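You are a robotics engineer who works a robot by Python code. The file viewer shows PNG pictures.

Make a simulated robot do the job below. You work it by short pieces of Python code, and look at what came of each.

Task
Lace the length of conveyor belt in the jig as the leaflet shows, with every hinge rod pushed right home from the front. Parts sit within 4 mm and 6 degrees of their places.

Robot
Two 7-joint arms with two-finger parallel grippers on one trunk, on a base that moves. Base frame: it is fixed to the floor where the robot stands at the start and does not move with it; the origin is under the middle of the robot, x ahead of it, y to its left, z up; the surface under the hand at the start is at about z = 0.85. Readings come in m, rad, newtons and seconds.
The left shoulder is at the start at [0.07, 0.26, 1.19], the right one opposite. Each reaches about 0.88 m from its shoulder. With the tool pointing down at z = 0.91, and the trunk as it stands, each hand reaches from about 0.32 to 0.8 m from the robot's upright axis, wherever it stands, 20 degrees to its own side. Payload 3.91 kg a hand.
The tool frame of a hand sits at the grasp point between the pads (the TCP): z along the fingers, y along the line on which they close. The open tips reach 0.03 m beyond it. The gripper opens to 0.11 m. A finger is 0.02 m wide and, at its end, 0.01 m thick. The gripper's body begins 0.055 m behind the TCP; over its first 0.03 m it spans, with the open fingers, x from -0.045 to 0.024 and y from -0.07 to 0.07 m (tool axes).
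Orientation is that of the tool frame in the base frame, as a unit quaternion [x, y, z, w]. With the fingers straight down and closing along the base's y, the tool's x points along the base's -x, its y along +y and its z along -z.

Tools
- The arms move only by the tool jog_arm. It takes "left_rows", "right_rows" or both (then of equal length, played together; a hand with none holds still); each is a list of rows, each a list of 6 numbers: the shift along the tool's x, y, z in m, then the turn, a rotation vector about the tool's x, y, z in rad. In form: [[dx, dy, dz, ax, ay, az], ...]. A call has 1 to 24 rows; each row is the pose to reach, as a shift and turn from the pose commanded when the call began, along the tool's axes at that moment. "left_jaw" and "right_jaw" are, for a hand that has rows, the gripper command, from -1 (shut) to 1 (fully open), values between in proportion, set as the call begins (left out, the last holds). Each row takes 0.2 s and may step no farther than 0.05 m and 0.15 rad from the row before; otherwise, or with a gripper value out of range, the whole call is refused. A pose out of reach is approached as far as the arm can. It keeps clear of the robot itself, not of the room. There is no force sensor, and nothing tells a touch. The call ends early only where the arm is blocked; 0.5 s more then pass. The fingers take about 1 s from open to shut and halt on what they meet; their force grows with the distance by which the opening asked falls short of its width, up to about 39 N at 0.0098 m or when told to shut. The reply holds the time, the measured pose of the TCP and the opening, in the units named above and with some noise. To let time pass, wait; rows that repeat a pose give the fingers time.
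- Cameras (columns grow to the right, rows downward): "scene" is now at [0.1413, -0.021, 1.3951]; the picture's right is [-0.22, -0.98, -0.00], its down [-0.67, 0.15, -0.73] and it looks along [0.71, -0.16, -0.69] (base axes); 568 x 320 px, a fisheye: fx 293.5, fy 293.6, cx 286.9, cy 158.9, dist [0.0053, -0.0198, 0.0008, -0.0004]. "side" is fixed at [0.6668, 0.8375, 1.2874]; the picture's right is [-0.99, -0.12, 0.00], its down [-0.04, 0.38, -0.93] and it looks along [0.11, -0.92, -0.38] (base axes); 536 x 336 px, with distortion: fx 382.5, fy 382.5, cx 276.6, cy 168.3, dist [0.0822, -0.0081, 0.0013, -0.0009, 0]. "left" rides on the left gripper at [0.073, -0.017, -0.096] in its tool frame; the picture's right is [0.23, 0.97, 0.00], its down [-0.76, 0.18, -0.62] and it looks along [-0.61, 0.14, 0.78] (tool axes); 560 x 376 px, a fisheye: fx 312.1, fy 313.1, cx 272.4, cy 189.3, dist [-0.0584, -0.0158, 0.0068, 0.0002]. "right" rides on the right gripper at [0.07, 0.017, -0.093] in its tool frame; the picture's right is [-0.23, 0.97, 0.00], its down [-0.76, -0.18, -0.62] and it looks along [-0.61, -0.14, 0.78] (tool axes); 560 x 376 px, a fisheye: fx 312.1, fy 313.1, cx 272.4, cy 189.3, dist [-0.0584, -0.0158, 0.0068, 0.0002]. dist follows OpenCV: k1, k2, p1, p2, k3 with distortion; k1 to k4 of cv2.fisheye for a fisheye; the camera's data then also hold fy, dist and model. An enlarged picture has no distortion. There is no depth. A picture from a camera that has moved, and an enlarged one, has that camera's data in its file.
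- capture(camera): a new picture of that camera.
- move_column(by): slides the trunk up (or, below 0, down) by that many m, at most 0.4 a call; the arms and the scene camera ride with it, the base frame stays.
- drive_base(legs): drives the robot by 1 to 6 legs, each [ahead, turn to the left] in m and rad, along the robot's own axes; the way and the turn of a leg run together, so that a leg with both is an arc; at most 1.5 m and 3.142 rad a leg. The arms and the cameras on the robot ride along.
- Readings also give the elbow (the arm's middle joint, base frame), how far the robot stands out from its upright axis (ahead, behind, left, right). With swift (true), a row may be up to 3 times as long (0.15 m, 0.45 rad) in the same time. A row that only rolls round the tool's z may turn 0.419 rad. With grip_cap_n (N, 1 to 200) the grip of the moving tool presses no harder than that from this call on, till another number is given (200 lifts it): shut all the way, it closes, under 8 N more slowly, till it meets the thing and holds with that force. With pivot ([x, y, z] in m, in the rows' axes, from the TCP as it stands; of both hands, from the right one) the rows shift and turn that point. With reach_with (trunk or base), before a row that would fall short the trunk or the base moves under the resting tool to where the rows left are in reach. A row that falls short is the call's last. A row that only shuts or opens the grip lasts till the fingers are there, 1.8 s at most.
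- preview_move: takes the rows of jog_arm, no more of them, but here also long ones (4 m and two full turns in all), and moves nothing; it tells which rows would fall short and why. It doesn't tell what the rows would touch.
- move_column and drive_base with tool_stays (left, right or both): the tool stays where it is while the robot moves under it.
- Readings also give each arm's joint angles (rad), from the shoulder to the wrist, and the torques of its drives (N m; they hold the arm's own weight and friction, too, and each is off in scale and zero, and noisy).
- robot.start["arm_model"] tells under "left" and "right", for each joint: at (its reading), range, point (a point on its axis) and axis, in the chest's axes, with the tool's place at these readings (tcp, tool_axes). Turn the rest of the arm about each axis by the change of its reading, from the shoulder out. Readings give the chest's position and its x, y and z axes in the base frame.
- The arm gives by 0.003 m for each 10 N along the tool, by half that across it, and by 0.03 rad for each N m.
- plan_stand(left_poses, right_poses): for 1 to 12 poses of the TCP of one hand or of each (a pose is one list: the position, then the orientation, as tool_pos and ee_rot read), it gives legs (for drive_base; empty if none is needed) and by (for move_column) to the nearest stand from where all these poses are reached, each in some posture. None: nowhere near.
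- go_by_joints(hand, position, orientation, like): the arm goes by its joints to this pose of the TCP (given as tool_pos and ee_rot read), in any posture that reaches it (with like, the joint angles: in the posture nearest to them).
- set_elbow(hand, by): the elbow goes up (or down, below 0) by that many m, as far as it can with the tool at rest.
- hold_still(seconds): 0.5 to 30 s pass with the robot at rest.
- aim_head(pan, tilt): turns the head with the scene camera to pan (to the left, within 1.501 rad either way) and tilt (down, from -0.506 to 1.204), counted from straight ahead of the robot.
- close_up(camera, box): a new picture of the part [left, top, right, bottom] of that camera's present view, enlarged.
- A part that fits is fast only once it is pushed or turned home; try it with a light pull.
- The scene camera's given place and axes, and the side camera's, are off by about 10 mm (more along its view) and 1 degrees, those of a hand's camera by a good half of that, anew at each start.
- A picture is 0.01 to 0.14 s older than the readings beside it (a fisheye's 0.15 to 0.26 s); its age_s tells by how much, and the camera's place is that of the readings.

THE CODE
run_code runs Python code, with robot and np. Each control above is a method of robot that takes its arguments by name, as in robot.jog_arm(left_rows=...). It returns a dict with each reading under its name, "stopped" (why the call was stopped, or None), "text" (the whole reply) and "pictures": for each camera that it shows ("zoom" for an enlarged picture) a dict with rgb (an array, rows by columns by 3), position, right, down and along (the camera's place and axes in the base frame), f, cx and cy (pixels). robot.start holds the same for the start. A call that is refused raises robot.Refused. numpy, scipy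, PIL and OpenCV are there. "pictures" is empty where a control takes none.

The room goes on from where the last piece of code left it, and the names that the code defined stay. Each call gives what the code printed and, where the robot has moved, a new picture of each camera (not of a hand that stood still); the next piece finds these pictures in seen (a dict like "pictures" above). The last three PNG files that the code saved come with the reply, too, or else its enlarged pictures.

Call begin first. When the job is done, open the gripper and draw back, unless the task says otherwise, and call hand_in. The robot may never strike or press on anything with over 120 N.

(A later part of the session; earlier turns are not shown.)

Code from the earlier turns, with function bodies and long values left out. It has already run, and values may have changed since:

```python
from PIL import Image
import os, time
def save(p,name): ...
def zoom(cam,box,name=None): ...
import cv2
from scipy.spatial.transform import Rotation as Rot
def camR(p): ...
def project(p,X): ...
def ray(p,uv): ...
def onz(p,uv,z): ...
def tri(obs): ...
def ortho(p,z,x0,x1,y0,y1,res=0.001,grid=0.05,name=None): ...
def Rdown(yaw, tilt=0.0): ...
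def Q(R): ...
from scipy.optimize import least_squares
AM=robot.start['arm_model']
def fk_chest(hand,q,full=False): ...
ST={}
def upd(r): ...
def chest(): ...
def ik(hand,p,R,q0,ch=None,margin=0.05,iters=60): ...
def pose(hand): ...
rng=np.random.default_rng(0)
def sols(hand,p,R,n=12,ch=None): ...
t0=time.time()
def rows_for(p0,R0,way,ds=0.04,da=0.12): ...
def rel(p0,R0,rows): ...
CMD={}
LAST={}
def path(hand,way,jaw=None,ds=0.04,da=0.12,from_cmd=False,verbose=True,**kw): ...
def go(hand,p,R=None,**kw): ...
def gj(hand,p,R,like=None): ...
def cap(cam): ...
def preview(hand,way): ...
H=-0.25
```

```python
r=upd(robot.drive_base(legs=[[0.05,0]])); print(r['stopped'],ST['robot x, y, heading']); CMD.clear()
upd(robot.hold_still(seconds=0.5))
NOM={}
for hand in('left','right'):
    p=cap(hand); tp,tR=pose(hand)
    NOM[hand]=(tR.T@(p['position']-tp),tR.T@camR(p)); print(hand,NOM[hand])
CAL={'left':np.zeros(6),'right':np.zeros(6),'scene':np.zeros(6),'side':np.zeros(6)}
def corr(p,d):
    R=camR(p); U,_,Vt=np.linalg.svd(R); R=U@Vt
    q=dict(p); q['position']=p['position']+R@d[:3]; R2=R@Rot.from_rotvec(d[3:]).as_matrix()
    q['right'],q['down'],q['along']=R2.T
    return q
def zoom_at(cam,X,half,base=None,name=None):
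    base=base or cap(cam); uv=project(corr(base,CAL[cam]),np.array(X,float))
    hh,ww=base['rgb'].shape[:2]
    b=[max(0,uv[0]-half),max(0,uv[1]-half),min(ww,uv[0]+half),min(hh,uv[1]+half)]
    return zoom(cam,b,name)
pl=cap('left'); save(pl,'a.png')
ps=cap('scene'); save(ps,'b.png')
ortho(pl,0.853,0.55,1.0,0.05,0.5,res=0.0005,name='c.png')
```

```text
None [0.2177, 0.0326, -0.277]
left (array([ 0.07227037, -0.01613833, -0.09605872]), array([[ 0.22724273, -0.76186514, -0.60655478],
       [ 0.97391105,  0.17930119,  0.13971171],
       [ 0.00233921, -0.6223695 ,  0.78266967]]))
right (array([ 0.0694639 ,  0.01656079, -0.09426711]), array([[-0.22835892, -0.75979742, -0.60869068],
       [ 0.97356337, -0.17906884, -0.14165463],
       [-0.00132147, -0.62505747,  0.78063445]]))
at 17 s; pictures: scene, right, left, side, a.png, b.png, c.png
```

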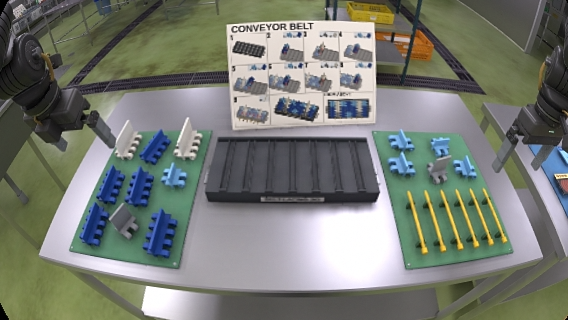

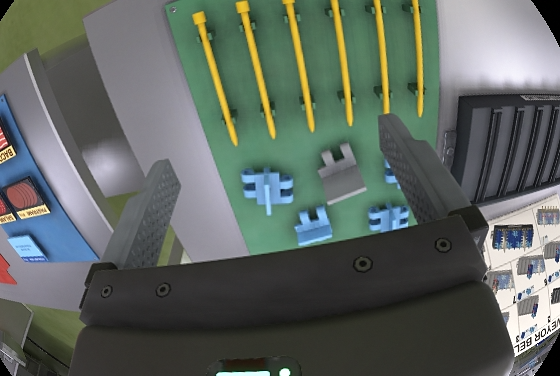

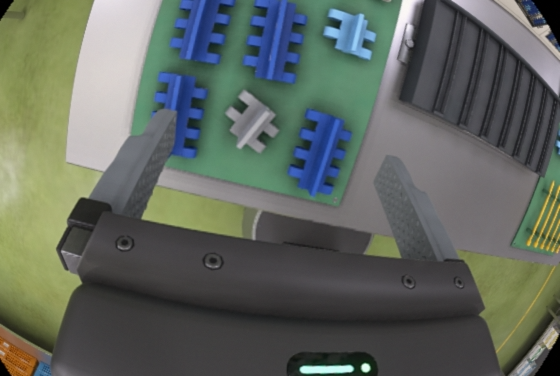

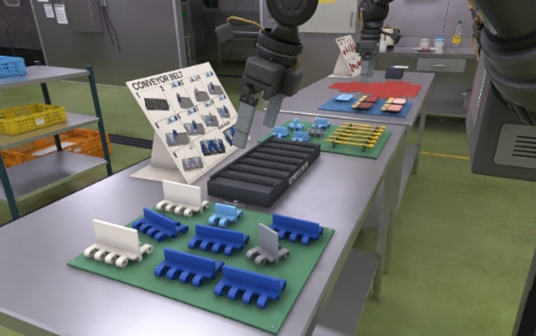

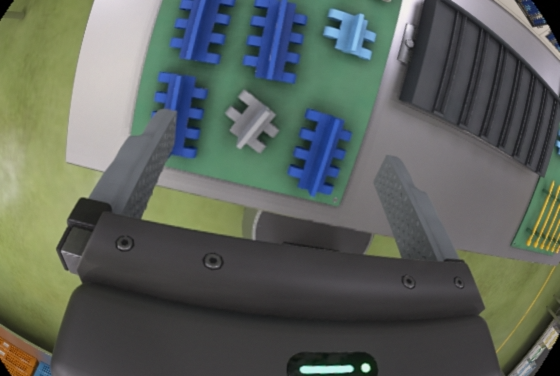

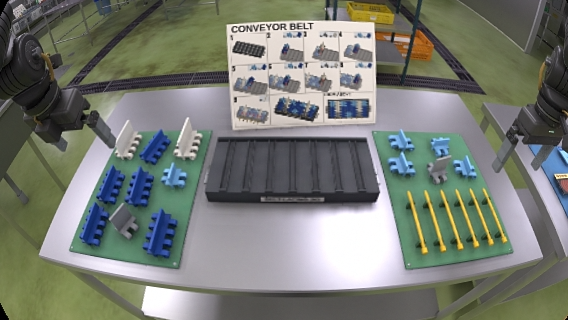

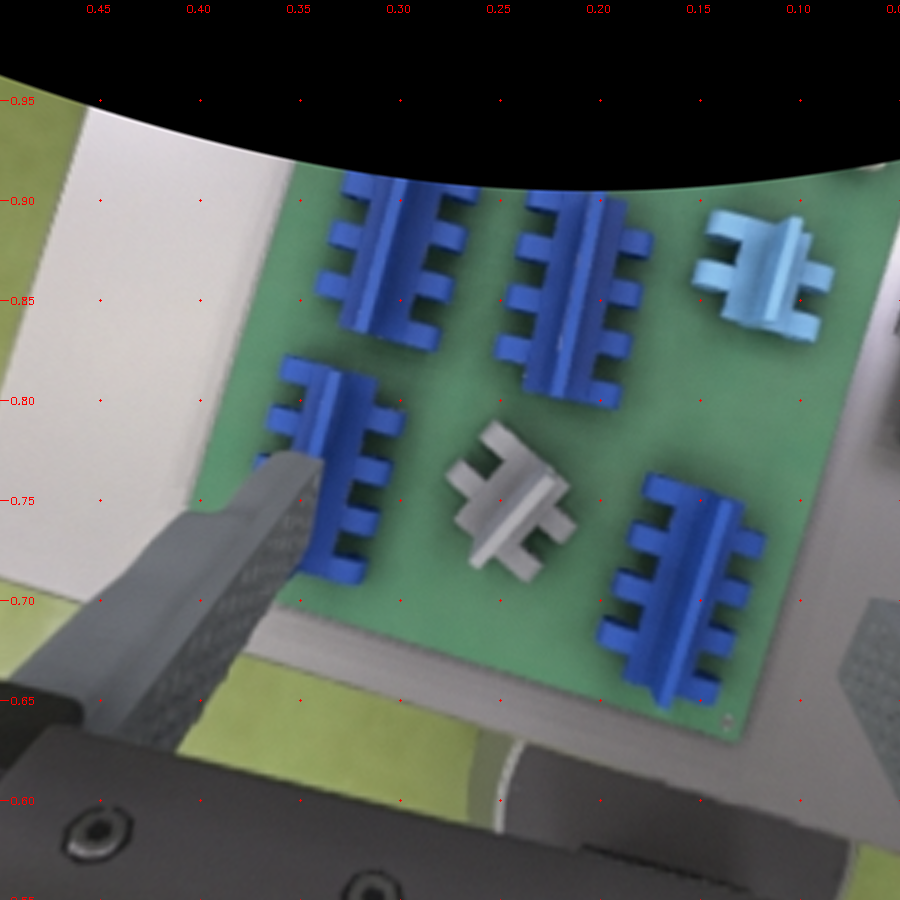

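```python
def find_screw(z,guess):
    im=z['rgb'].astype(float); g=(im[...,1]-0.5*(im[...,0]+im[...,2]))/(im.sum(-1)/3+10)
    g=cv2.GaussianBlur(g,(0,0),1.5)
    m=(g<0.16).astype('uint8'); n,lab,st,ce=cv2.connectedComponentsWithStats(m)
    best=None
    for i in range(1,n):
        x,y,w,h,a=st[i]
        if a<120 or x==0 or y==0 or x+w>=m.shape[1] or y+h>=m.shape[0]: continue
        if a/(w*h)<0.6 or max(w,h)/min(w,h)>2.0: continue
        cs,_=cv2.findContours((lab==i).astype('uint8'),cv2.RETR_EXTERNAL,cv2.CHAIN_APPROX_NONE)
        e=cv2.fitEllipse(cs[0]); d=np.hypot(*(np.array(e[0])-guess))
        if best is None or d<best[0]: best=(d,np.array(e[0]),e)
    return best
def look_pose(hand,X,R,d,uv):
    cpos,cR=NOM[hand]
    fake=dict(position=np.zeros(3),right=cR[:,0],down=cR[:,1],along=cR[:,2],f=312.1,fy=313.1,cx=272.4,cy=189.3,dist=[-0.0584,-0.0158,0.0068,0.0002],model='fisheye')
    dr=R@ray(fake,np.array(uv,float))
    return np.array(X)-d*dr-R@cpos
OBS={'left':[],'right':[]}
def visible(hand,uv):
    u,v=uv
    if not(25<u<535 and 20<v<215): return False
    if v>90 and (u<195 or u>360): return False
    return True
def observe(hand,pts,thumbs):
    upd(robot.hold_still(seconds=0.6)); b=cap(hand)
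    for k,X in pts.items():
        uv=project(corr(b,CAL[hand]),np.array(X))
        if not visible(hand,uv): continue
        z=zoom_at(hand,X,30,b); g=project(corr(z,CAL[hand]),np.array(X)); f=find_screw(z,g)
        im=np.ascontiguousarray(z['rgb']).copy()
        if f is not None and f[0]<200:
            OBS[hand].append((k,{a:b_ for a,b_ in z.items() if a!='rgb'},f[1])); cv2.ellipse(im,f[2],(255,0,0),2)
        thumbs.append(cv2.resize(im,(160,160),interpolation=cv2.INTER_AREA))
def sheet(th,name,n=6):
    th=list(th)
    while len(th)%n: th.append(np.zeros_like(th[0]))
    Image.fromarray(np.vstack([np.hstack(th[i:i+n]) for i in range(0,len(th),n)])).save(name)
PT={'A':np.array([0.639,0.137,0.854]),'B':np.array([0.714,0.405,0.854])}
def RR(yaw,tilt,roll=0): 
    return Rot.from_rotvec(roll*np.array([np.cos(H),np.sin(H),0])).as_matrix()@Rdown(H+np.pi+yaw,tilt)
plan=[('A',0,-0.3,0,0.28,(280,120)),('A',0.7,-0.2,0,0.26,(280,120)),('A',1.4,0,0,0.26,(260,80)),('A',0.7,-0.5,0,0.24,(280,180)),('A',0,0.0,0,0.26,(280,50)),
('A',-0.7,-0.2,0,0.26,(280,120)),('A',-1.3,0,0,0.26,(280,80)),('A',0,-0.3,0.3,0.34,(400,50)),('B',0,-0.3,-0.3,0.3,(150,50)),('B',0,-0.4,0,0.23,(280,170)),('B',0.9,-0.1,0,0.25,(280,100)),('B',-0.9,-0.1,0,0.25,(280,100)),('B',0,-0.1,0,0.38,(200,50))]
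th=[]
for k,yaw,tilt,roll,d,uv in plan:
    R=RR(yaw,tilt,roll); p=look_pose('left',PT[k],R,d,uv)
    q,e=ik('left',p,R,ST['left_joint angles'])
    print(k,p.round(3),round(e,4),q.round(2))
```

```text
A [0.64  0.155 1.016] 0.0438 [ 2.47  0.35 -2.52  2.46 -0.7  -0.02  0.25]
A [0.64  0.154 0.997] 0.0174 [ 2.41  0.22 -2.52  2.46 -0.72  0.04  1.03]
A [0.65  0.143 1.005] 0.0 [ 2.19  0.56 -2.1   2.41 -1.07  0.22  1.62]
A [0.641 0.162 0.97 ] 0.0423 [ 2.28 -0.08 -2.52  2.46 -0.89 -0.16  1.34]
A [0.622 0.144 1.012] 0.0063 [ 2.46  0.33 -2.52  2.46 -0.62  0.2   0.26]
A [0.656 0.139 0.997] 0.0051 [ 2.39  0.47 -2.52  2.46 -0.64 -0.03 -0.55]
A [0.647 0.131 1.005] 0.0 [ 2.19  0.52 -2.1   2.4  -1.05  0.22 -1.05]
A [0.553 0.226 1.072] 0.1238 [ 2.92  0.09 -2.52  2.46 -0.65  0.56  0.28]
B [0.653 0.359 1.05 ] 0.0002 [ 0.85  1.74 -0.47  2.46 -1.28  0.33 -0.59]
B [0.733 0.42  0.96 ] 0.0 [ 2.5   1.62 -2.38  2.26 -1.38 -0.2  -0.91]
B [0.711 0.416 0.991] 0.0105 [ 2.51  1.26 -2.52  2.19 -1.42  0.09  0.18]
B [0.725 0.405 0.991] 0.0002 [ 2.5   1.33 -2.44  2.09 -1.42  0.21 -1.76]
B [0.69  0.326 1.121] 0.0 [ 2.77  1.04 -2.37  2.31 -1.41  0.5  -0.45]
at 17 s; pictures: none, as the robot has not moved
```

```python
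r=upd(robot.move_column(by=0.12)); CMD.clear(); print(r['stopped'],ST['chest position'])
plan=[('A',0,-0.25,0,0.27,(280,110)),('A',0.7,-0.2,0,0.26,(280,120)),('A',1.4,0,0,0.26,(260,80)),('A',0.7,-0.35,0,0.24,(280,180)),('A',0,0.0,0,0.26,(280,50)),
('A',-0.7,-0.2,0,0.26,(280,120)),('A',-1.3,0,0,0.26,(280,80)),('A',0,-0.1,0.25,0.33,(400,50)),('B',0,-0.2,-0.2,0.3,(150,50)),('B',0,-0.35,0,0.23,(280,170)),('B',0.9,-0.1,0,0.25,(280,100)),('B',-0.9,-0.1,0,0.25,(280,100)),('B',0,-0.1,0,0.38,(200,50))]
th=[]
for k,yaw,tilt,roll,d,uv in plan:
    R=RR(yaw,tilt,roll); p=look_pose('left',PT[k],R,d,uv)
    q,e=ik('left',p,R,ST['left_joint angles'])
    if e>0.01 or p[2]<0.96: print('skip',k,p.round(3),round(e,4)); continue
    ok=go('left',p,R)
    observe('left',PT,th)
sheet(th,'a.png'); print(len(OBS['left']),ST['chest position'])
```

```text
None [0.2212, 0.0308, 1.3086]
skip A [0.637 0.152 1.008] 0.0182
err left [-0.1  0.6  2.3] [ 0.001 -0.    -0.001]
err left [-1.5  0.2 -1.7] [-0.004 -0.003 -0.003]
err left [2.4 0.2 0.1] [ 0.007  0.001 -0.001]
err left [-1.5 -1.6 -0.9] [ 0.006  0.    -0.002]
skip A [0.592 0.221 1.075] 0.0633
skip B [0.738 0.418 0.96 ] 0.0001
err left [ 3.1 -0.5  1.8] [-0.001  0.005 -0.002]
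err left [-3.6 -0.3 -2. ] [ 0.005 -0.008 -0.002]
10 [0.2207, 0.0306, 1.3232]
at 47 s; pictures: scene, right, left, side, a.png
```

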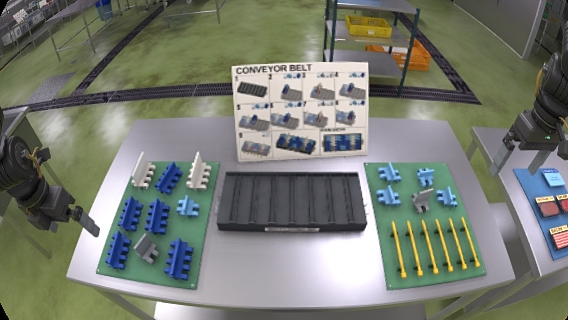

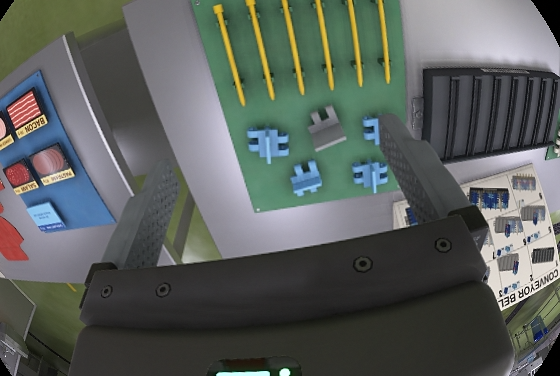

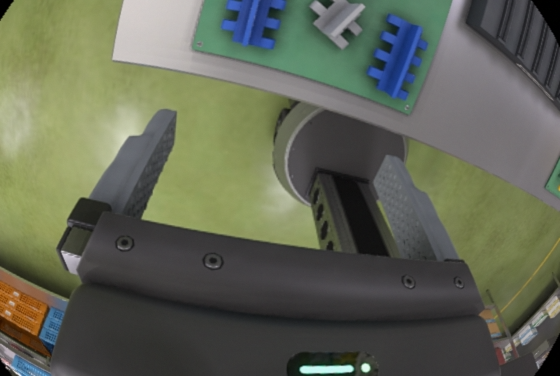

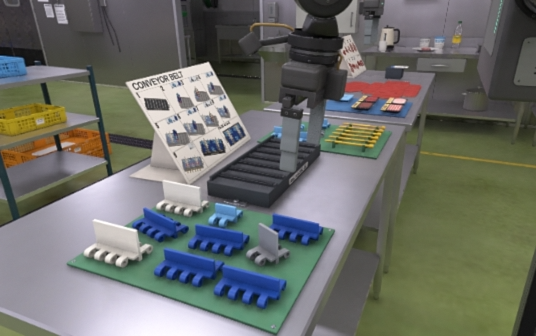

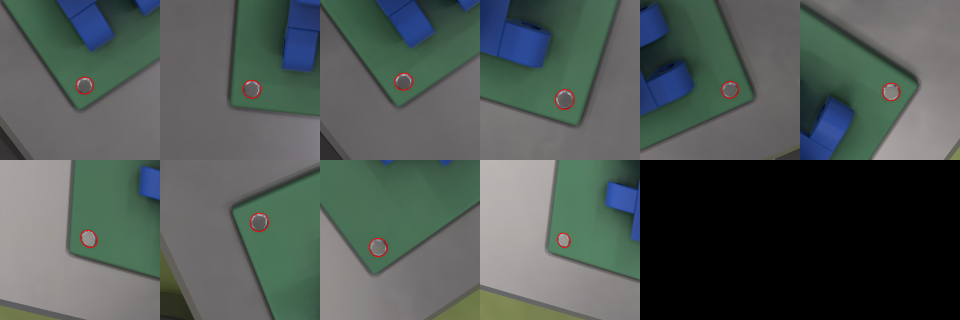

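```python
def calib(hand,PT,prior=True):
    keys=sorted({o[0] for o in OBS[hand]})
    def res(x):
        out=[]
        for k,z,uv in OBS[hand]:
            X=x[6+3*keys.index(k):9+3*keys.index(k)]
            c=corr(z,x[:6]); d=ray(c,uv); v=X-c['position']
            e=v-(v@d)*d; out+= list(e*1000/0.3)
        out+=list(x[:3]/0.006)+list(x[3:6]/0.01)
        return np.array(out)
    x0=np.r_[CAL[hand],np.concatenate([PT[k] for k in keys])]
    s=least_squares(res,x0,x_scale=0.001)
    C=np.linalg.inv(s.jac.T@s.jac)
    print('d',s.x[:3].round(4),s.x[3:6].round(4),'sd',np.sqrt(np.diag(C)).round(4))
    print('res mm',(np.linalg.norm(s.fun[:-6].reshape(-1,3),axis=1)*0.3).round(2))
    for i,k in enumerate(keys): print(k,s.x[6+3*i:9+3*i].round(4))
    return s.x[:6],{k:s.x[6+3*i:9+3*i] for i,k in enumerate(keys)}
print([ (np.round(o[1]['along'],3),o[1]['cx'],o[1]['cy']) for o in OBS['left'][-2:]], cap('left')['along'])
d,P2=calib('left',PT)
```

```text
[(array([-0.34 ,  0.426, -0.838]), 235.9, 921.5), (array([-0.55 , -0.008, -0.835]), 809.3, 1311.5)] [-0.5495 -0.008  -0.8354]
d [-0.0045  0.0008 -0.0084] [ 0.0088 -0.0006  0.0025] sd [0.0012 0.0011 0.0009 0.0033 0.0044 0.0022 0.0002 0.0002 0.0017 0.0003
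 0.0002 0.0018]
res mm [0.63 1.04 0.69 0.63 0.98 0.21 0.32 0.42 0.43 0.39]
A [0.6379 0.1379 0.8476]
B [0.7249 0.4116 0.8515]
at 47 s; pictures: none, as the robot has not moved
```

```python
CAL['left']=d; PT=P2
for i in range(5):
    b=cap('left'); z=zoom_at('left',PT['B'],30,b); f=find_screw(z,project(corr(z,d),PT['B']))
    r=upd(robot.hold_still(seconds=0.5))
    print(b['position'],b['along'],b['right'],z['position'],f[1].round(2),onz(corr(z,d),f[1],0.85).round(5),ST['left_tool_pos'],ST['left_ee_rot'])
print(r['text'])
```

```text
[0.7541 0.3271 1.2255] [-0.5495 -0.008  -0.8354] [-0.0186 -0.9996  0.0218] [0.7541 0.3271 1.2255] [299.17 308.44] [0.72478 0.41239 0.85   ] [0.6904, 0.3261, 1.1217] [0.991, -0.124, 0.047, 0.006]
[0.754  0.3272 1.2255] [-0.5495 -0.0079 -0.8354] [-0.019  -0.9996  0.0219] [0.754  0.3272 1.2255] [299.12 310.53] [0.72453 0.41237 0.85   ] [0.6906, 0.3261, 1.1216] [0.991, -0.124, 0.047, 0.006]
[0.7542 0.3272 1.2253] [-0.5494 -0.008  -0.8355] [-0.0189 -0.9996  0.0221] [0.7542 0.3272 1.2253] [299.63 309.93] [0.72468 0.41232 0.85   ] [0.6906, 0.3262, 1.1215] [0.991, -0.124, 0.047, 0.006]
[0.7542 0.3273 1.2253] [-0.5495 -0.0079 -0.8355] [-0.019  -0.9996  0.022 ] [0.7542 0.3273 1.2253] [297.81 310.91] [0.72451 0.41265 0.85   ] [0.6906, 0.3261, 1.1215] [0.991, -0.124, 0.047, 0.006]
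[0.7542 0.3273 1.2253] [-0.5495 -0.0079 -0.8355] [-0.0191 -0.9996  0.022 ] [0.7542 0.3273 1.2253] [297.61 310.94] [0.72451 0.41269 0.85   ] [0.6906, 0.3261, 1.1216] [0.991, -0.124, 0.047, 0.006]
clock: 49.2
left_tool_pos: [0.6906, 0.3261, 1.1216]
left_ee_rot: [0.991, -0.124, 0.047, 0.006]
left_grip_width: 0.1099
left_joint angles: [2.225, 1.199, -2.126, 2.388, -1.412, 0.112, -0.398]
left_joint torques: [14.67, -12.32, 5.42, -1.95, -0.04, -0.02, 0.02]
left_elbow: [0.587, 0.5517, 1.4086]
right_tool_pos: [0.5143, -0.5295, 1.2075]
right_ee_rot: [0.138, 0.99, 0.0, -0.001]
right_grip_width: 0.1103
right_joint angles: [-0.475, 2.292, 0.389, 1.974, -1.117, 0.492, 2.405]
right_joint torques: [13.58, 11.21, 5.37, -2.43, -0.16, -0.03, -0.09]
right_elbow: [0.2783, -0.5449, 1.5404]
trunk travel left (down, up): [-0.833, 0.107]
robot x, y, heading: [0.2177, 0.0326, -0.277]
stands out: [0.491, 0.284, 0.677, 0.62]
chest position: [0.2209, 0.0309, 1.3239]
chest axes: [[0.9618, -0.2737, -0.0001], [0.2737, 0.9618, 0.0], [0.0001, 0.0, 1.0]]
head pan, tilt: [0.002, 0.799]
at 49 s; pictures: scene, side, 092_zoom.png, 095_zoom.png, 098_zoom.png
```

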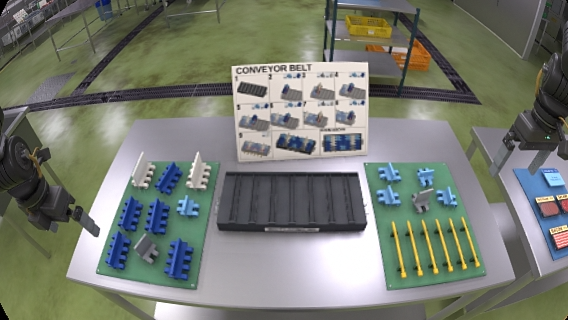

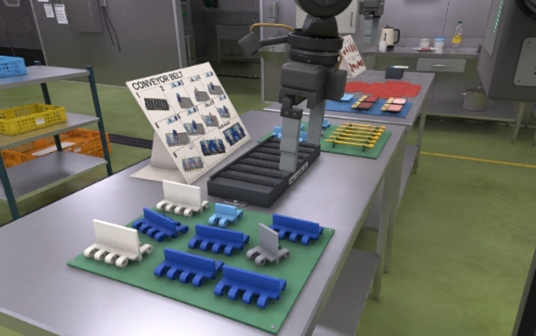

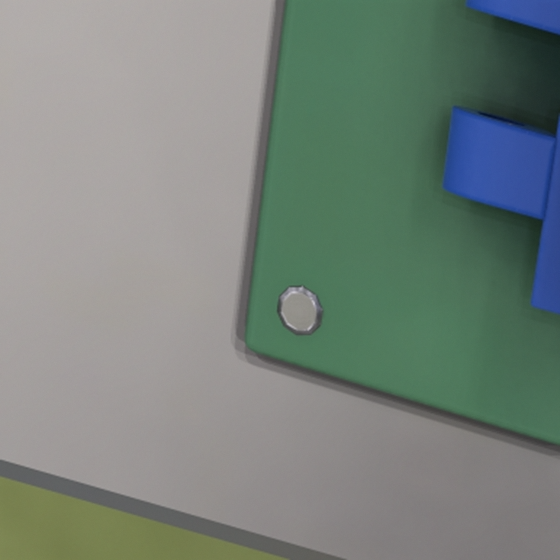

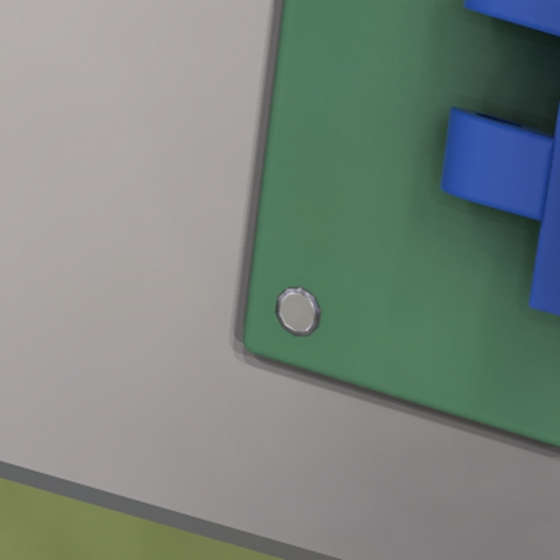

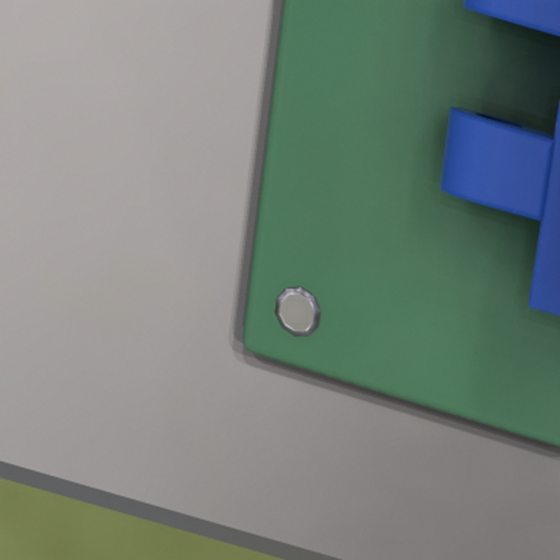

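```python
def grip(hand,j,**kw):
    r=upd(robot.jog_arm(**{hand+'_rows':[[0,0,0,0,0,0]],hand+'_jaw':float(j)},**kw))
    return ST[hand+'_grip_width']
def jaw_for(w): return float(np.clip(w/0.11*2-1,-1,1))
FZ={}
for nm,w in (('a',0.07),('b',0.03),('c',0.0)):
    print(grip('left',jaw_for(w))); upd(robot.hold_still(seconds=0.6))
    FZ[('left',nm)]=(zoom('left',[175,90,385,260],nm+'.png'),pose('left'),ST['left_grip_width'])
```

```text
0.0702
0.0299
0.0
at 53 s; pictures: scene, left, side, a.png, b.png, c.png
```

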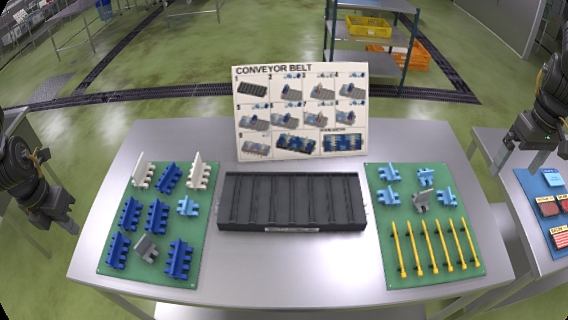

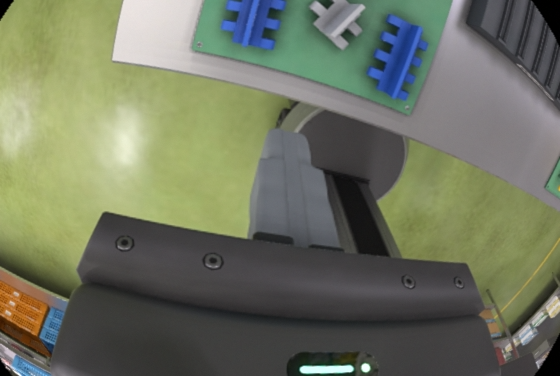

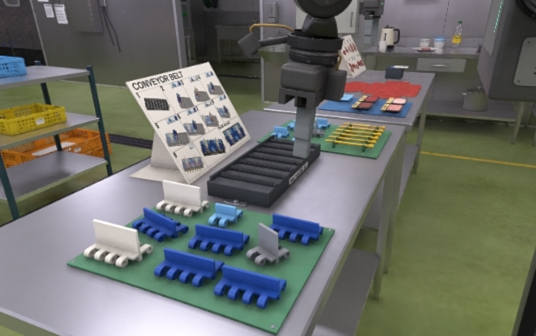

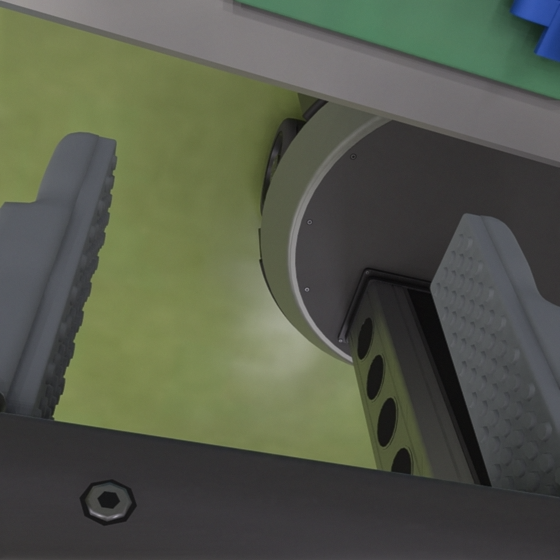

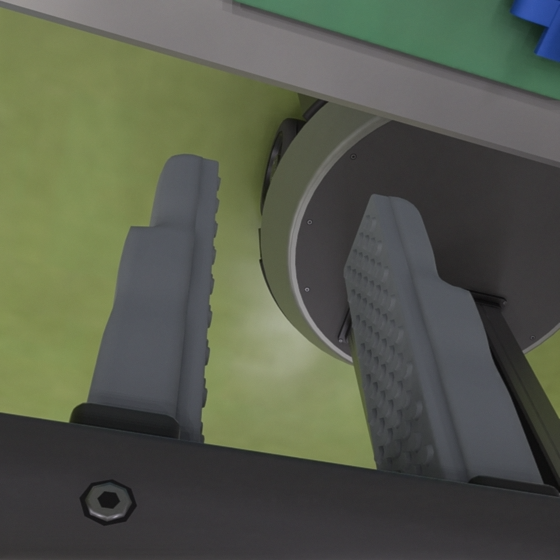

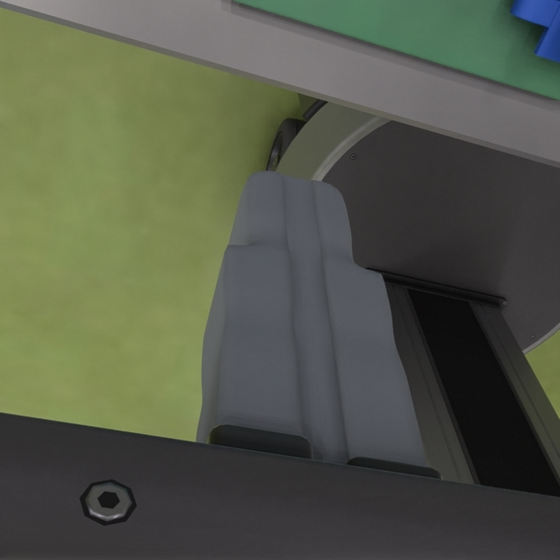

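```python
def toolcam(z,ps,d):
    c=corr(z,d); tp,tR=ps; q=dict(c)
    q['position']=tR.T@(c['position']-tp)
    for k in('right','down','along'): q[k]=tR.T@c[k]
    return q
def tri_shift(obs):
    A=np.zeros((3,3)); b=np.zeros(3)
    for c,uv,sh in obs:
        dd=ray(c,uv); M=np.eye(3)-np.outer(dd,dd); A+=M; b+=M@(c['position']-sh)
    X=np.linalg.solve(A,b); return X.round(4),[np.round(project(c,X+sh)-uv,1) for c,uv,sh in obs]
for dd in (np.zeros(6),CAL['left']):
    C={k:toolcam(FZ[('left',k)][0],FZ[('left',k)][1],dd) for k in 'abc'}
    Y=lambda y:np.array([0,y,0])
    print(tri_shift([(C['a'],(116,139),Y(-.0351)),(C['a'],(465,213),Y(.0351)),(C['b'],(218,162),Y(-.015)),(C['b'],(372,194),Y(.015))]))
    print(tri_shift([(C['a'],(116,139),Y(-.0351)),(C['b'],(218,162),Y(-.015))]))
    print(tri_shift([(C['a'],(465,213),Y(.0351)),(C['b'],(372,194),Y(.015))]))
    print(tri_shift([(C['a'],(431,288),Y(.0351)),(C['b'],(344,270),Y(.015))]))
    print(C['a']['position'])
```

```text
(array([0.0043, 0.0067, 0.0346]), [array([-1.2, -0.1]), array([0.6, 0.6]), array([ 2.3, -0.2]), array([-1.9, -0.3])])
(array([0.0021, 0.0065, 0.0389]), [array([-0.1,  0.4]), array([ 0.1, -0.4])])
(array([0.0025, 0.0081, 0.0383]), [array([-0. ,  0.2]), array([ 0. , -0.2])])
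(array([-0.0164,  0.008 ,  0.0377]), [array([ 0.1, -0.6]), array([-0.1,  0.6])])
[ 0.07091948 -0.01671296 -0.09752801]
(array([0.0089, 0.0009, 0.0282]), [array([-1.2,  0.2]), array([0.7, 0.3]), array([ 2.3, -0. ]), array([-1.9, -0.4])])
(array([0.0068, 0.0007, 0.0325]), [array([-0.1,  0.5]), array([ 0.1, -0.5])])
(array([0.0071, 0.0024, 0.0319]), [array([-0. ,  0.1]), array([ 0. , -0.1])])
(array([-0.0119,  0.0023,  0.0315]), [array([ 0.2, -0.7]), array([-0.2,  0.7])])
[ 0.07443383 -0.02217765 -0.10460797]
at 53 s; pictures: none, as the robot has not moved
```

```python
grip('left',1)
go('left',[0.72,0.42,1.15],RR(0,0))
q,e=ik('right',[0.62,-0.42,1.15],RR(0,-0.1),[1.9,0.2,-2.2,1.6,-1,0.6,-0.5]); print(q.round(2),e)
gj('right',[0.62,-0.42,1.15],RR(0,-0.1),like=q)
for nm,w in (('a',0.07),('b',0.03)):
    print(grip('right',jaw_for(w))); upd(robot.hold_still(seconds=0.6))
    FZ[('right',nm)]=(zoom('right',[175,90,385,260],nm+'.png'),pose('right'),ST['right_grip_width'])
grip('right',1)
ortho(corr(cap('scene'),CAL['scene']),0.85,0.3,1.0,-0.8,0.0,res=0.001,name='c.png')
```

```text
err left [-1.2 -3.3 -2.3] [-0.006 -0.003 -0.001]
[ 2.22  0.7  -2.28  1.97 -1.11  0.26 -0.42] 6.261293345217719e-07
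gj None [ 0.6213 -0.4207  1.1503] [2.183, 0.728, -2.211, 1.969, -1.166, 0.239, -0.431]
0.0701
0.03
at 65 s; pictures: scene, right, left, side, a.png, b.png, c.png
```

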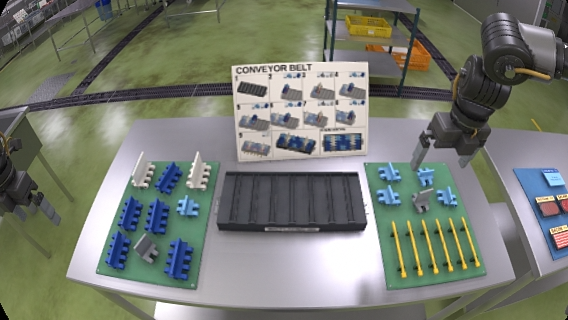

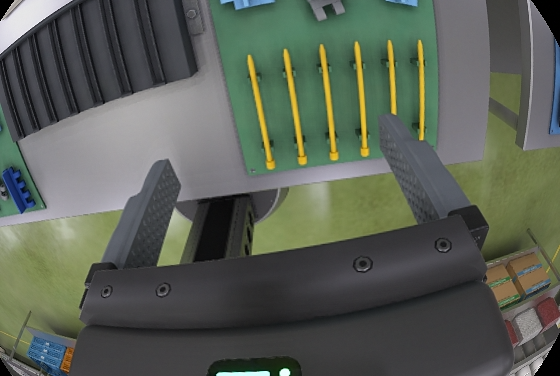

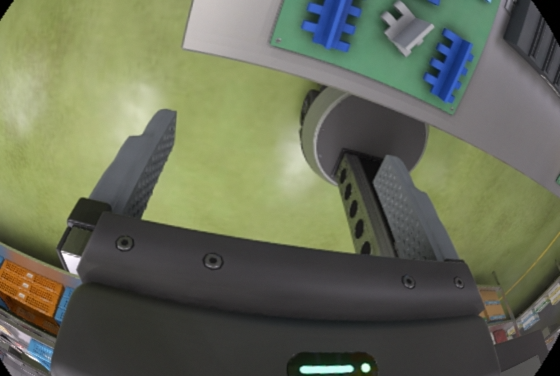

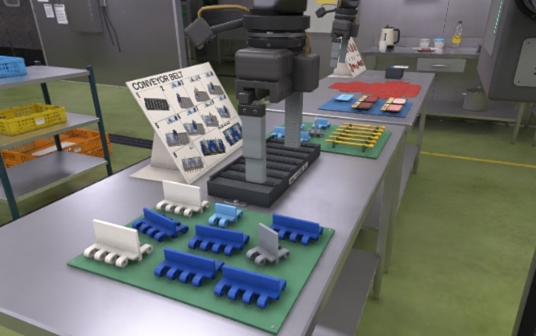

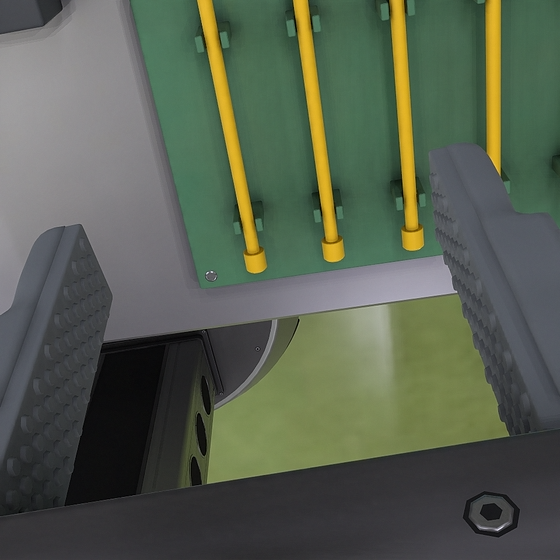

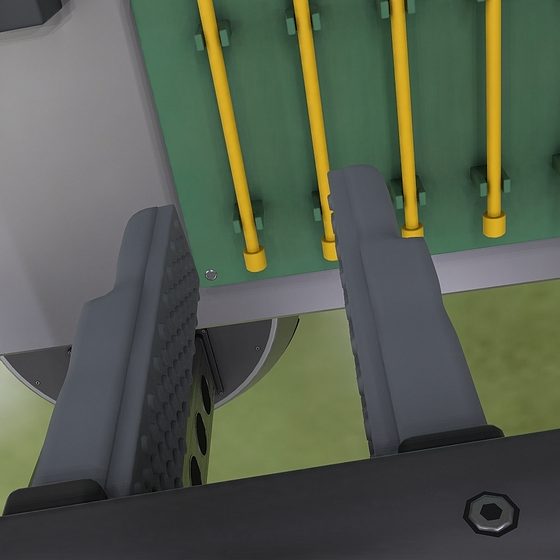

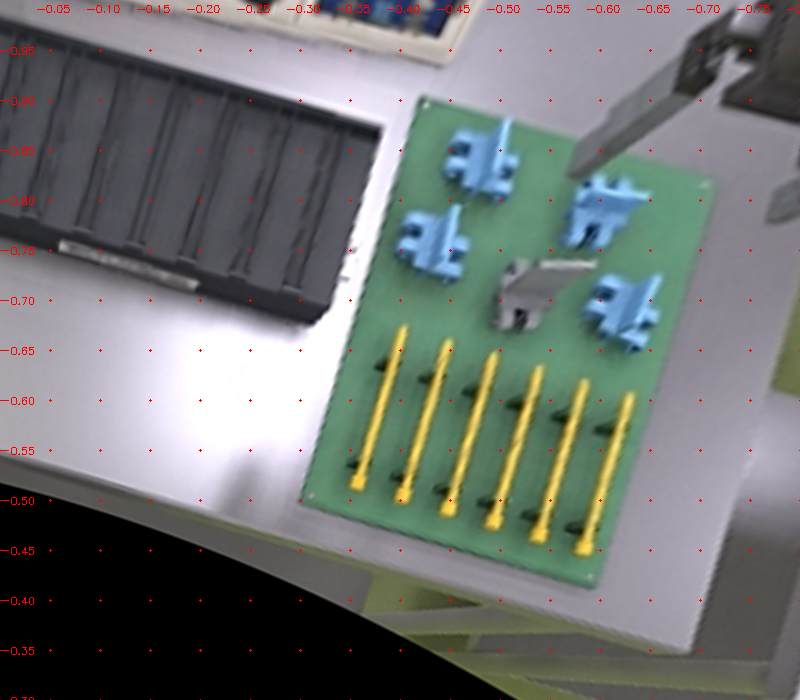

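```python
PT.update({'C':np.array([0.503,-0.322,0.85]),'D':np.array([0.422,-0.595,0.85]),'E':np.array([0.892,-0.43,0.85]),'F':np.array([0.812,-0.705,0.85])})
plan=[('C',0,-0.0,0,0.30,(280,170)),('C',0.9,0,0,0.27,(280,150)),('C',-0.9,0,0,0.27,(280,150)),('D',0,0,0,0.28,(280,150)),('D',0.8,-0.1,0,0.26,(280,120)),('D',-0.9,-0.1,0,0.26,(280,120)),
('D',0,-0.1,0.2,0.33,(420,50)),('E',0,-0.6,0,0.27,(280,60)),('E',0,-0.7,0,0.33,(150,40)),('E',0.6,-0.6,0,0.27,(280,60)),('E',-0.7,-0.6,0,0.27,(280,60)),('F',0,-0.8,-0.3,0.30,(380,40)),('F',-0.6,-0.7,0,0.30,(280,50)),
('A',0.3,-0.2,0.3,0.28,(280,100)),('A',1.2,-0.3,0,0.26,(280,100)),('A',0,0,0.2,0.28,(150,50))]
th=[]
for k,yaw,tilt,roll,d,uv in plan:
    R=RR(yaw,tilt,roll); p=look_pose('right',PT[k],R,d,uv)
    q,e=ik('right',p,R,ST['right_joint angles'])
    if e>0.008 or p[2]<0.975: print('skip',k,p.round(3),round(e,4)); continue
    print(k,p.round(3))
    p0=pose('right')[0]
    if np.linalg.norm(p-p0)>0.25: 
        m=(p+p0)/2; m[2]=max(m[2],1.06); ok=path('right',[(m,RR(0,-0.1)),(p,R)])
    else: ok=go('right',p,R)
    observe('right',PT,th)
sheet(th,'a.png'); print(len(OBS['right']),ST['chest position'])
```

```text
C [ 0.596 -0.362  1.001]
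err right [ 1.1  1.9 -2. ] [-0.004  0.002  0.001]
C [ 0.564 -0.287  0.986]
err right [-2.3  0.3  0.3] [-0.003 -0.003 -0.001]
C [ 0.523 -0.389  0.986]
err right [ 2.1 -1.4  0.2] [ 0.005 -0.003 -0.   ]
D [ 0.492 -0.623  0.994]
err right [ 1.1  0.6 -2.8] [ 0.005  0.005 -0.001]
D [ 0.448 -0.583  0.993]
D [ 0.431 -0.622  0.993]
D [ 0.445 -0.489  1.072]
err right [-1.  -2.6  0.5] [ 0.005 -0.001 -0.   ]
E [ 0.802 -0.399  0.987]
err right [ 2.2  3.2 -3.3] [ 0.001  0.009 -0.002]
E [ 0.696 -0.499  0.976]
err right [2.6 0.5 0.5] [ 0.004 -0.002  0.006]
E [ 0.8   -0.456  0.987]
err right [ 0.7 -0.9  2.8] [-0.001 -0.003  0.003]
E [ 0.843 -0.348  0.987]
err right [-0.7  1.7  1.6] [-0.002  0.003 -0.001]
skip F [ 0.717 -0.54   0.942] 0.0
F [ 0.733 -0.602  1.   ]
A [0.628 0.089 1.009]
A [0.628 0.125 0.996]
err right [ 0.5  2.6 -0.6] [-0.006 -0.004  0.005]
A [0.563 0.026 0.985]
18 [0.2202, 0.0303, 1.3272]
at 112 s; pictures: scene, right, side, a.png
```

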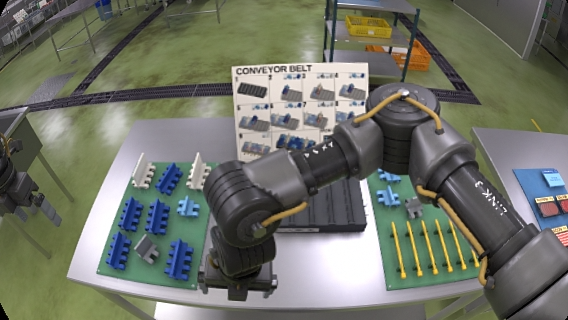

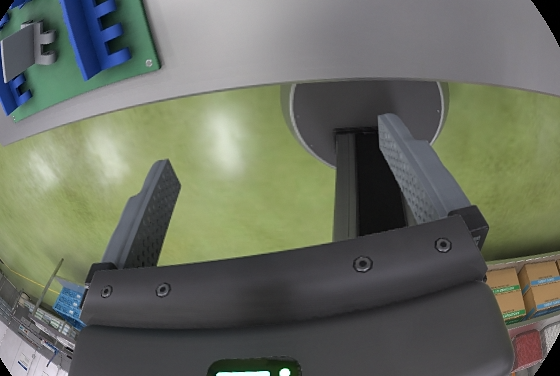

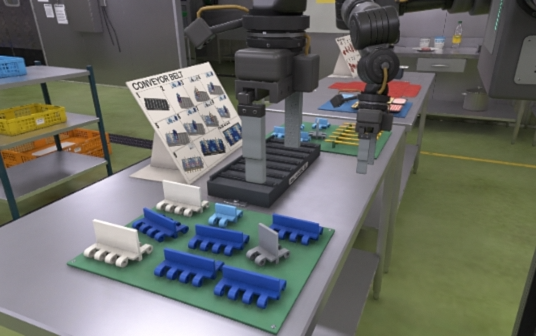

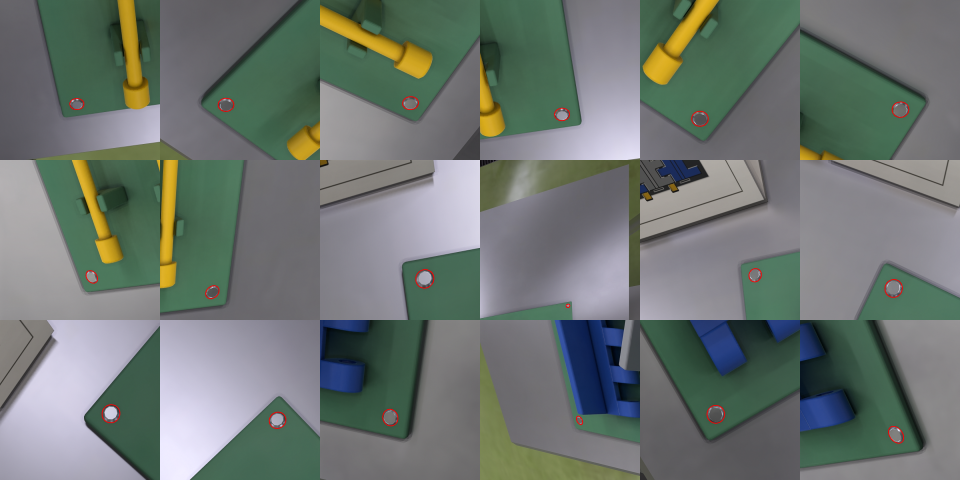

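```python
FOBS={'left':[('a',(116,139),-1,1),('a',(465,213),1,1),('b',(218,162),-1,1),('b',(372,194),1,1),('a',(431,288),1,-1),('b',(344,270),1,-1)],
'right':[('a',(82,224),-1,1),('a',(428,153),1,1),('b',(174,206),-1,1),('b',(327,172),1,1),('a',(112,298),-1,-1),('b',(199,277),-1,-1)]}
def calib2(wf=1.0):
    keys=sorted({o[0] for h in OBS for o in OBS[h]})
    def res(x,split=False):
        out=[];fo=[]
        for hi,hand in enumerate(('left','right')):
            d=x[6*hi:6*hi+6]
            for k,z,uv in OBS[hand]:
                X=x[15+3*keys.index(k):18+3*keys.index(k)]
                c=corr(z,d); dd=ray(c,uv); v=X-c['position']
                out+=list((v-(v@dd)*dd)*1000/0.5)
            for nm,uv,sy,sx in FOBS[hand]:
                z,ps,w=FZ[(hand,nm)]; c=toolcam(z,ps,d); X=np.array([sx*x[12],sy*(w/2+x[14]),x[13]])
                dd=ray(c,uv); v=X-c['position']; fo+=list(wf*(v-(v@dd)*dd)*1000/0.5)
        pr=list(x[:3]/0.006)+list(x[3:6]/0.01)+list(x[6:9]/0.006)+list(x[9:12]/0.01)+[(x[12]-0.009)/0.001,(x[13]-0.0297)/0.0005,x[14]/0.001]
        pr+=[(x[17+3*i]-np.mean(x[17::3]))/0.0005 for i in range(len(keys))]
        if split: return np.array(out),np.array(fo)
        return np.array(out+fo+pr)
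    x0=np.r_[CAL['left'],CAL['right'],0.009,0.03,0,np.concatenate([PT[k] for k in keys])]
    s=least_squares(res,x0,x_scale=0.001); C=np.linalg.inv(s.jac.T@s.jac)
    print(s.x[:15].round(4)); print(np.sqrt(np.diag(C))[:15].round(4))
    o,f=res(s.x,True); print((np.linalg.norm(o.reshape(-1,3),axis=1)*0.5).round(2)); print((np.linalg.norm(f.reshape(-1,3),axis=1)*0.5).round(2))
    P={k:s.x[15+3*i:18+3*i] for i,k in enumerate(keys)}
    for k in P: print(k,P[k].round(4))
    return s.x,P
x,P2=calib2()
print([o[0] for h in OBS for o in OBS[h]])
for a,b in ('AB','CD','EF','CE','DF','AC','BD'): v=P2[a]-P2[b]; print(a,b,np.linalg.norm(v).round(4),np.degrees(np.arctan2(v[1],v[0])).round(2))
```

```text
[-0.0055 -0.002  -0.0096 -0.005   0.0012  0.0052 -0.0023  0.0009 -0.0136
  0.0117  0.0117  0.0014  0.0094  0.0291  0.0003]
[0.0006 0.0007 0.001  0.0031 0.0028 0.0029 0.0004 0.0006 0.0009 0.0027
 0.0015 0.0014 0.0002 0.0004 0.0002]
[0.62 0.69 1.29 0.37 1.05 1.66 0.6  0.31 1.39 1.35 0.28 0.81 0.52 0.19
 0.46 0.53 0.2  0.71 0.56 0.6  0.43 1.47 1.07 0.43 0.63 0.47 0.95 1.25]
[0.48 0.27 0.19 0.54 0.73 0.59 1.4  1.55 1.31 1.7  1.5  2.01]
A [0.6381 0.1386 0.8527]
B [0.7243 0.4116 0.8536]
C [ 0.4957 -0.3189  0.854 ]
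D [ 0.4098 -0.5919  0.8536]
E [ 0.8802 -0.439   0.8536]
F [ 0.7947 -0.7146  0.8532]
['A', 'A', 'A', 'A', 'A', 'A', 'B', 'B', 'B', 'B', 'C', 'C', 'C', 'D', 'D', 'D', 'C', 'D', 'E', 'F', 'E', 'E', 'E', 'F', 'A', 'B', 'A', 'A']
A B 0.2862 -107.51
C D 0.2862 72.55
E F 0.2886 72.76
C E 0.4029 162.66
D F 0.404 162.31
A C 0.4792 72.7
B D 1.0516 72.6
at 112 s; pictures: none, as the robot has not moved
```

```python
for hand,d in (('left',x[:6]),('right',x[6:12])):
    for nm,uv,sy,sx in FOBS[hand]:
        z,ps,w=FZ[(hand,nm)]; c=toolcam(z,ps,d); X=np.array([sx*x[12],sy*(w/2+x[14]),x[13]])
        dd=ray(c,uv); v=X-c['position']; print(hand,nm,((v-(v@dd)*dd)*1000).round(2))
    print(c['position'].round(4),c['right'].round(4),c['along'].round(4))
x3,P3=calib2(3.0)
x0_,P0=calib2(0.01)
```

```text
left a [-0.05 -0.47 -0.06]
left a [ 0.19 -0.12  0.15]
left b [0.16 0.07 0.08]
left b [ 0.12 -0.49  0.21]
left a [ 0.56 -0.17  0.44]
left b [ 0.2  -0.49  0.27]
[ 0.0771 -0.0238 -0.1037] [ 0.2257  0.9742 -0.0041] [-0.6111  0.1449  0.7782]
right a [ 1.23 -0.48  0.46]
right a [1.2  0.83 0.51]
right b [-1.1   0.55 -0.45]
right b [-1.5   0.12 -0.78]
right a [ 1.27 -0.28  0.74]
right b [-1.69  0.38 -1.02]
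[ 0.0806  0.0159 -0.1041] [-0.2188  0.9757 -0.008 ] [-0.602  -0.1285  0.7881]
[-0.0062 -0.003  -0.0107 -0.0097  0.0043  0.0028 -0.0018  0.0001 -0.0163
  0.0053  0.0099  0.0037  0.0095  0.0296  0.0006]
[0.0003 0.0005 0.0007 0.0024 0.0021 0.0019 0.0002 0.0005 0.0006 0.0021
 0.0013 0.0012 0.0001 0.0004 0.0001]
[0.82 0.47 1.36 0.68 1.12 1.91 0.6  0.61 1.73 1.9  0.46 0.95 0.5  0.14
 0.48 0.68 0.23 1.26 0.52 0.49 0.6  1.71 1.18 0.43 0.29 0.8  0.75 0.71]
[0.83 0.35 0.53 0.23 1.15 0.56 4.15 4.43 3.48 4.75 4.75 5.54]
A [0.6383 0.1386 0.8534]
B [0.7242 0.4117 0.8547]
C [ 0.4955 -0.3188  0.8553]
D [ 0.4096 -0.592   0.8549]
E [ 0.8797 -0.4391  0.8547]
F [ 0.7937 -0.7143  0.8544]
[-0.0028  0.0024 -0.0082  0.009  -0.0069  0.002  -0.0029  0.001  -0.0147
  0.0101  0.0127  0.0013  0.009   0.0297  0.    ]
[0.0013 0.0013 0.0013 0.0049 0.0051 0.0033 0.0006 0.0013 0.0011 0.0048
 0.002  0.0016 0.001  0.0005 0.001 ]
[0.41 1.16 1.05 0.29 0.92 1.29 0.46 0.56 0.81 0.5  0.37 0.59 0.16 0.24
 0.79 0.51 0.18 0.81 0.58 0.51 0.47 1.42 0.68 0.37 0.73 0.08 1.08 0.88]
[0.03 0.03 0.03 0.03 0.04 0.04 0.01 0.01 0.02 0.02 0.02 0.02]
A [0.638  0.1384 0.8544]
B [0.7242 0.4116 0.855 ]
C [ 0.4958 -0.3187  0.8551]
D [ 0.4101 -0.5917  0.8549]
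E [ 0.8799 -0.4386  0.8547]
F [ 0.7946 -0.714   0.8545]
at 112 s; pictures: none, as the robot has not moved
```

```python
CAL['left']=x[:6].copy(); CAL['right']=x[6:12].copy(); PT=P2
LOG=[]
def logrel(hand):
    r=upd(robot.hold_still(seconds=0.6)); b=cap(hand); tp,tR=pose(hand)
    cp,cR=chest(); fp,fR=fk_chest(hand,ST[hand+'_joint angles']); fp=cR@fp+cp; fR=cR@fR
    a=tR.T@(b['position']-tp); ar=Rot.from_matrix(tR.T@camR(b)@NOM[hand][1].T).as_rotvec()
    f=fR.T@(b['position']-fp); fr=Rot.from_matrix(fR.T@camR(b)@NOM[hand][1].T).as_rotvec()
    LOG.append((hand,a,ar,f,fr))
    print((a*1000).round(1),(ar*1000).round(1),'| fk',(f*1000).round(1),(fr*1000).round(1),'| cmd',((tp-CMD[hand][0])*1000).round(1) if hand in CMD else '')
    return b
logrel('right')
go('right',[0.66,-0.1,1.06],RR(0,-0.3)); logrel('right')
for dp in ([0.02,0,0],[0.04,0,0],[0.04,-0.03,0],[0.04,-0.03,0],[0.04,-0.03,-0.02],[0.07,-0.03,-0.02]):
    go('right',np.array([0.66,-0.1,1.06])+dp,RR(0,-0.3),from_cmd=True); logrel('right')
for i in range(3): logrel('right')
grip('right',0.5); logrel('right'); grip('right',1); logrel('right')
```

```text
[ 68.4  17.3 -92.3] [ 1.8  3.4 -0.9] | fk [ 70.3  17.5 -91. ] [-0.2  2.7  1.5] | cmd [ 1.  -1.3  0. ]
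err right [-2.5 -0.7  1.2] [0.01  0.003 0.002]
[ 69.7  16.9 -94.1] [ 1.3  0.8 -2.8] | fk [ 70.7  17.  -94.6] [ 1.9  3.7 -1. ] | cmd [-2.1 -1.2  1.3]
err right [-3.  -0.3  0.5] [ 0.009 -0.001 -0.   ]
[ 71.9  15.7 -92.5] [ 2.3 -0.2 -4.6] | fk [ 71.6  16.3 -93. ] [ 2.1  1.5 -2.7] | cmd [-3.1 -0.3  0.4]
err right [-1.6  0.9 -0.8] [ 0.01   0.001 -0.   ]
[ 69.2  15.9 -94.1] [-0.7  1.  -3.3] | fk [ 69.7  16.1 -93.8] [ 1.8 -1.2 -1.2] | cmd [-1.6  0.9 -0.7]
err right [-2.2 -3.1 -2.8] [ 0.007 -0.     0.002]
[ 70.8  16.6 -93.7] [ 0.4  2.7 -1.4] | fk [ 70.7  18.3 -92.5] [ 1.   1.5 -2.4] | cmd [-2.2 -2.6 -2.8]
err right [-1.8 -1.3 -2.8] [0.003 0.    0.001]
[ 70.8  17.7 -93.6] [ 4.   2.1 -1. ] | fk [ 70.2  17.3 -91.7] [ 1.1  1.4 -2.4] | cmd [-1.9 -1.4 -2.8]
err right [-1.6 -1.2 -0.6] [ 0.007 -0.002  0.002]
[ 70.5  17.  -91.8] [-0.9 -0.1 -3.1] | fk [ 70.3  16.6 -91.5] [ 1.9  1.  -3.6] | cmd [-1.6 -1.2 -0.4]
err right [-0.3 -1.6 -1.6] [0.005 0.002 0.001]
[ 70.   16.  -94.6] [-2.5  1.4 -4.3] | fk [ 71.3  15.7 -93.5] [-1.8  5.3 -2.8] | cmd [-0.4 -2.  -1.5]
[ 69.9  16.1 -94.6] [-2.4  1.6 -4.5] | fk [ 69.6  15.7 -92.9] [-1.8  5.4 -3. ] | cmd [-0.5 -2.  -1.3]
[ 70.   16.1 -94.5] [-2.4  1.6 -4.5] | fk [ 69.5  15.6 -92.9] [-1.8  5.4 -3. ] | cmd [-0.6 -2.  -1.3]
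[ 70.   16.1 -94.5] [-2.4  1.7 -4.4] | fk [ 69.5  15.6 -92.9] [-1.8  5.4 -2.9] | cmd [-0.6 -2.  -1.3]
[ 70.   16.2 -94.6] [-2.9  1.4 -2.5] | fk [ 69.5  16.3 -92.7] [-2.1  4.3 -0.8] | cmd [-0.4 -1.8 -1.5]
[ 71.4  14.1 -93.6] [-1.   0.  -2.7] | fk [ 69.6  14.7 -93. ] [ 2.   2.9 -2.8] | cmd [-1.9 -3.5 -0.9]
at 128 s; pictures: scene, right, side
```

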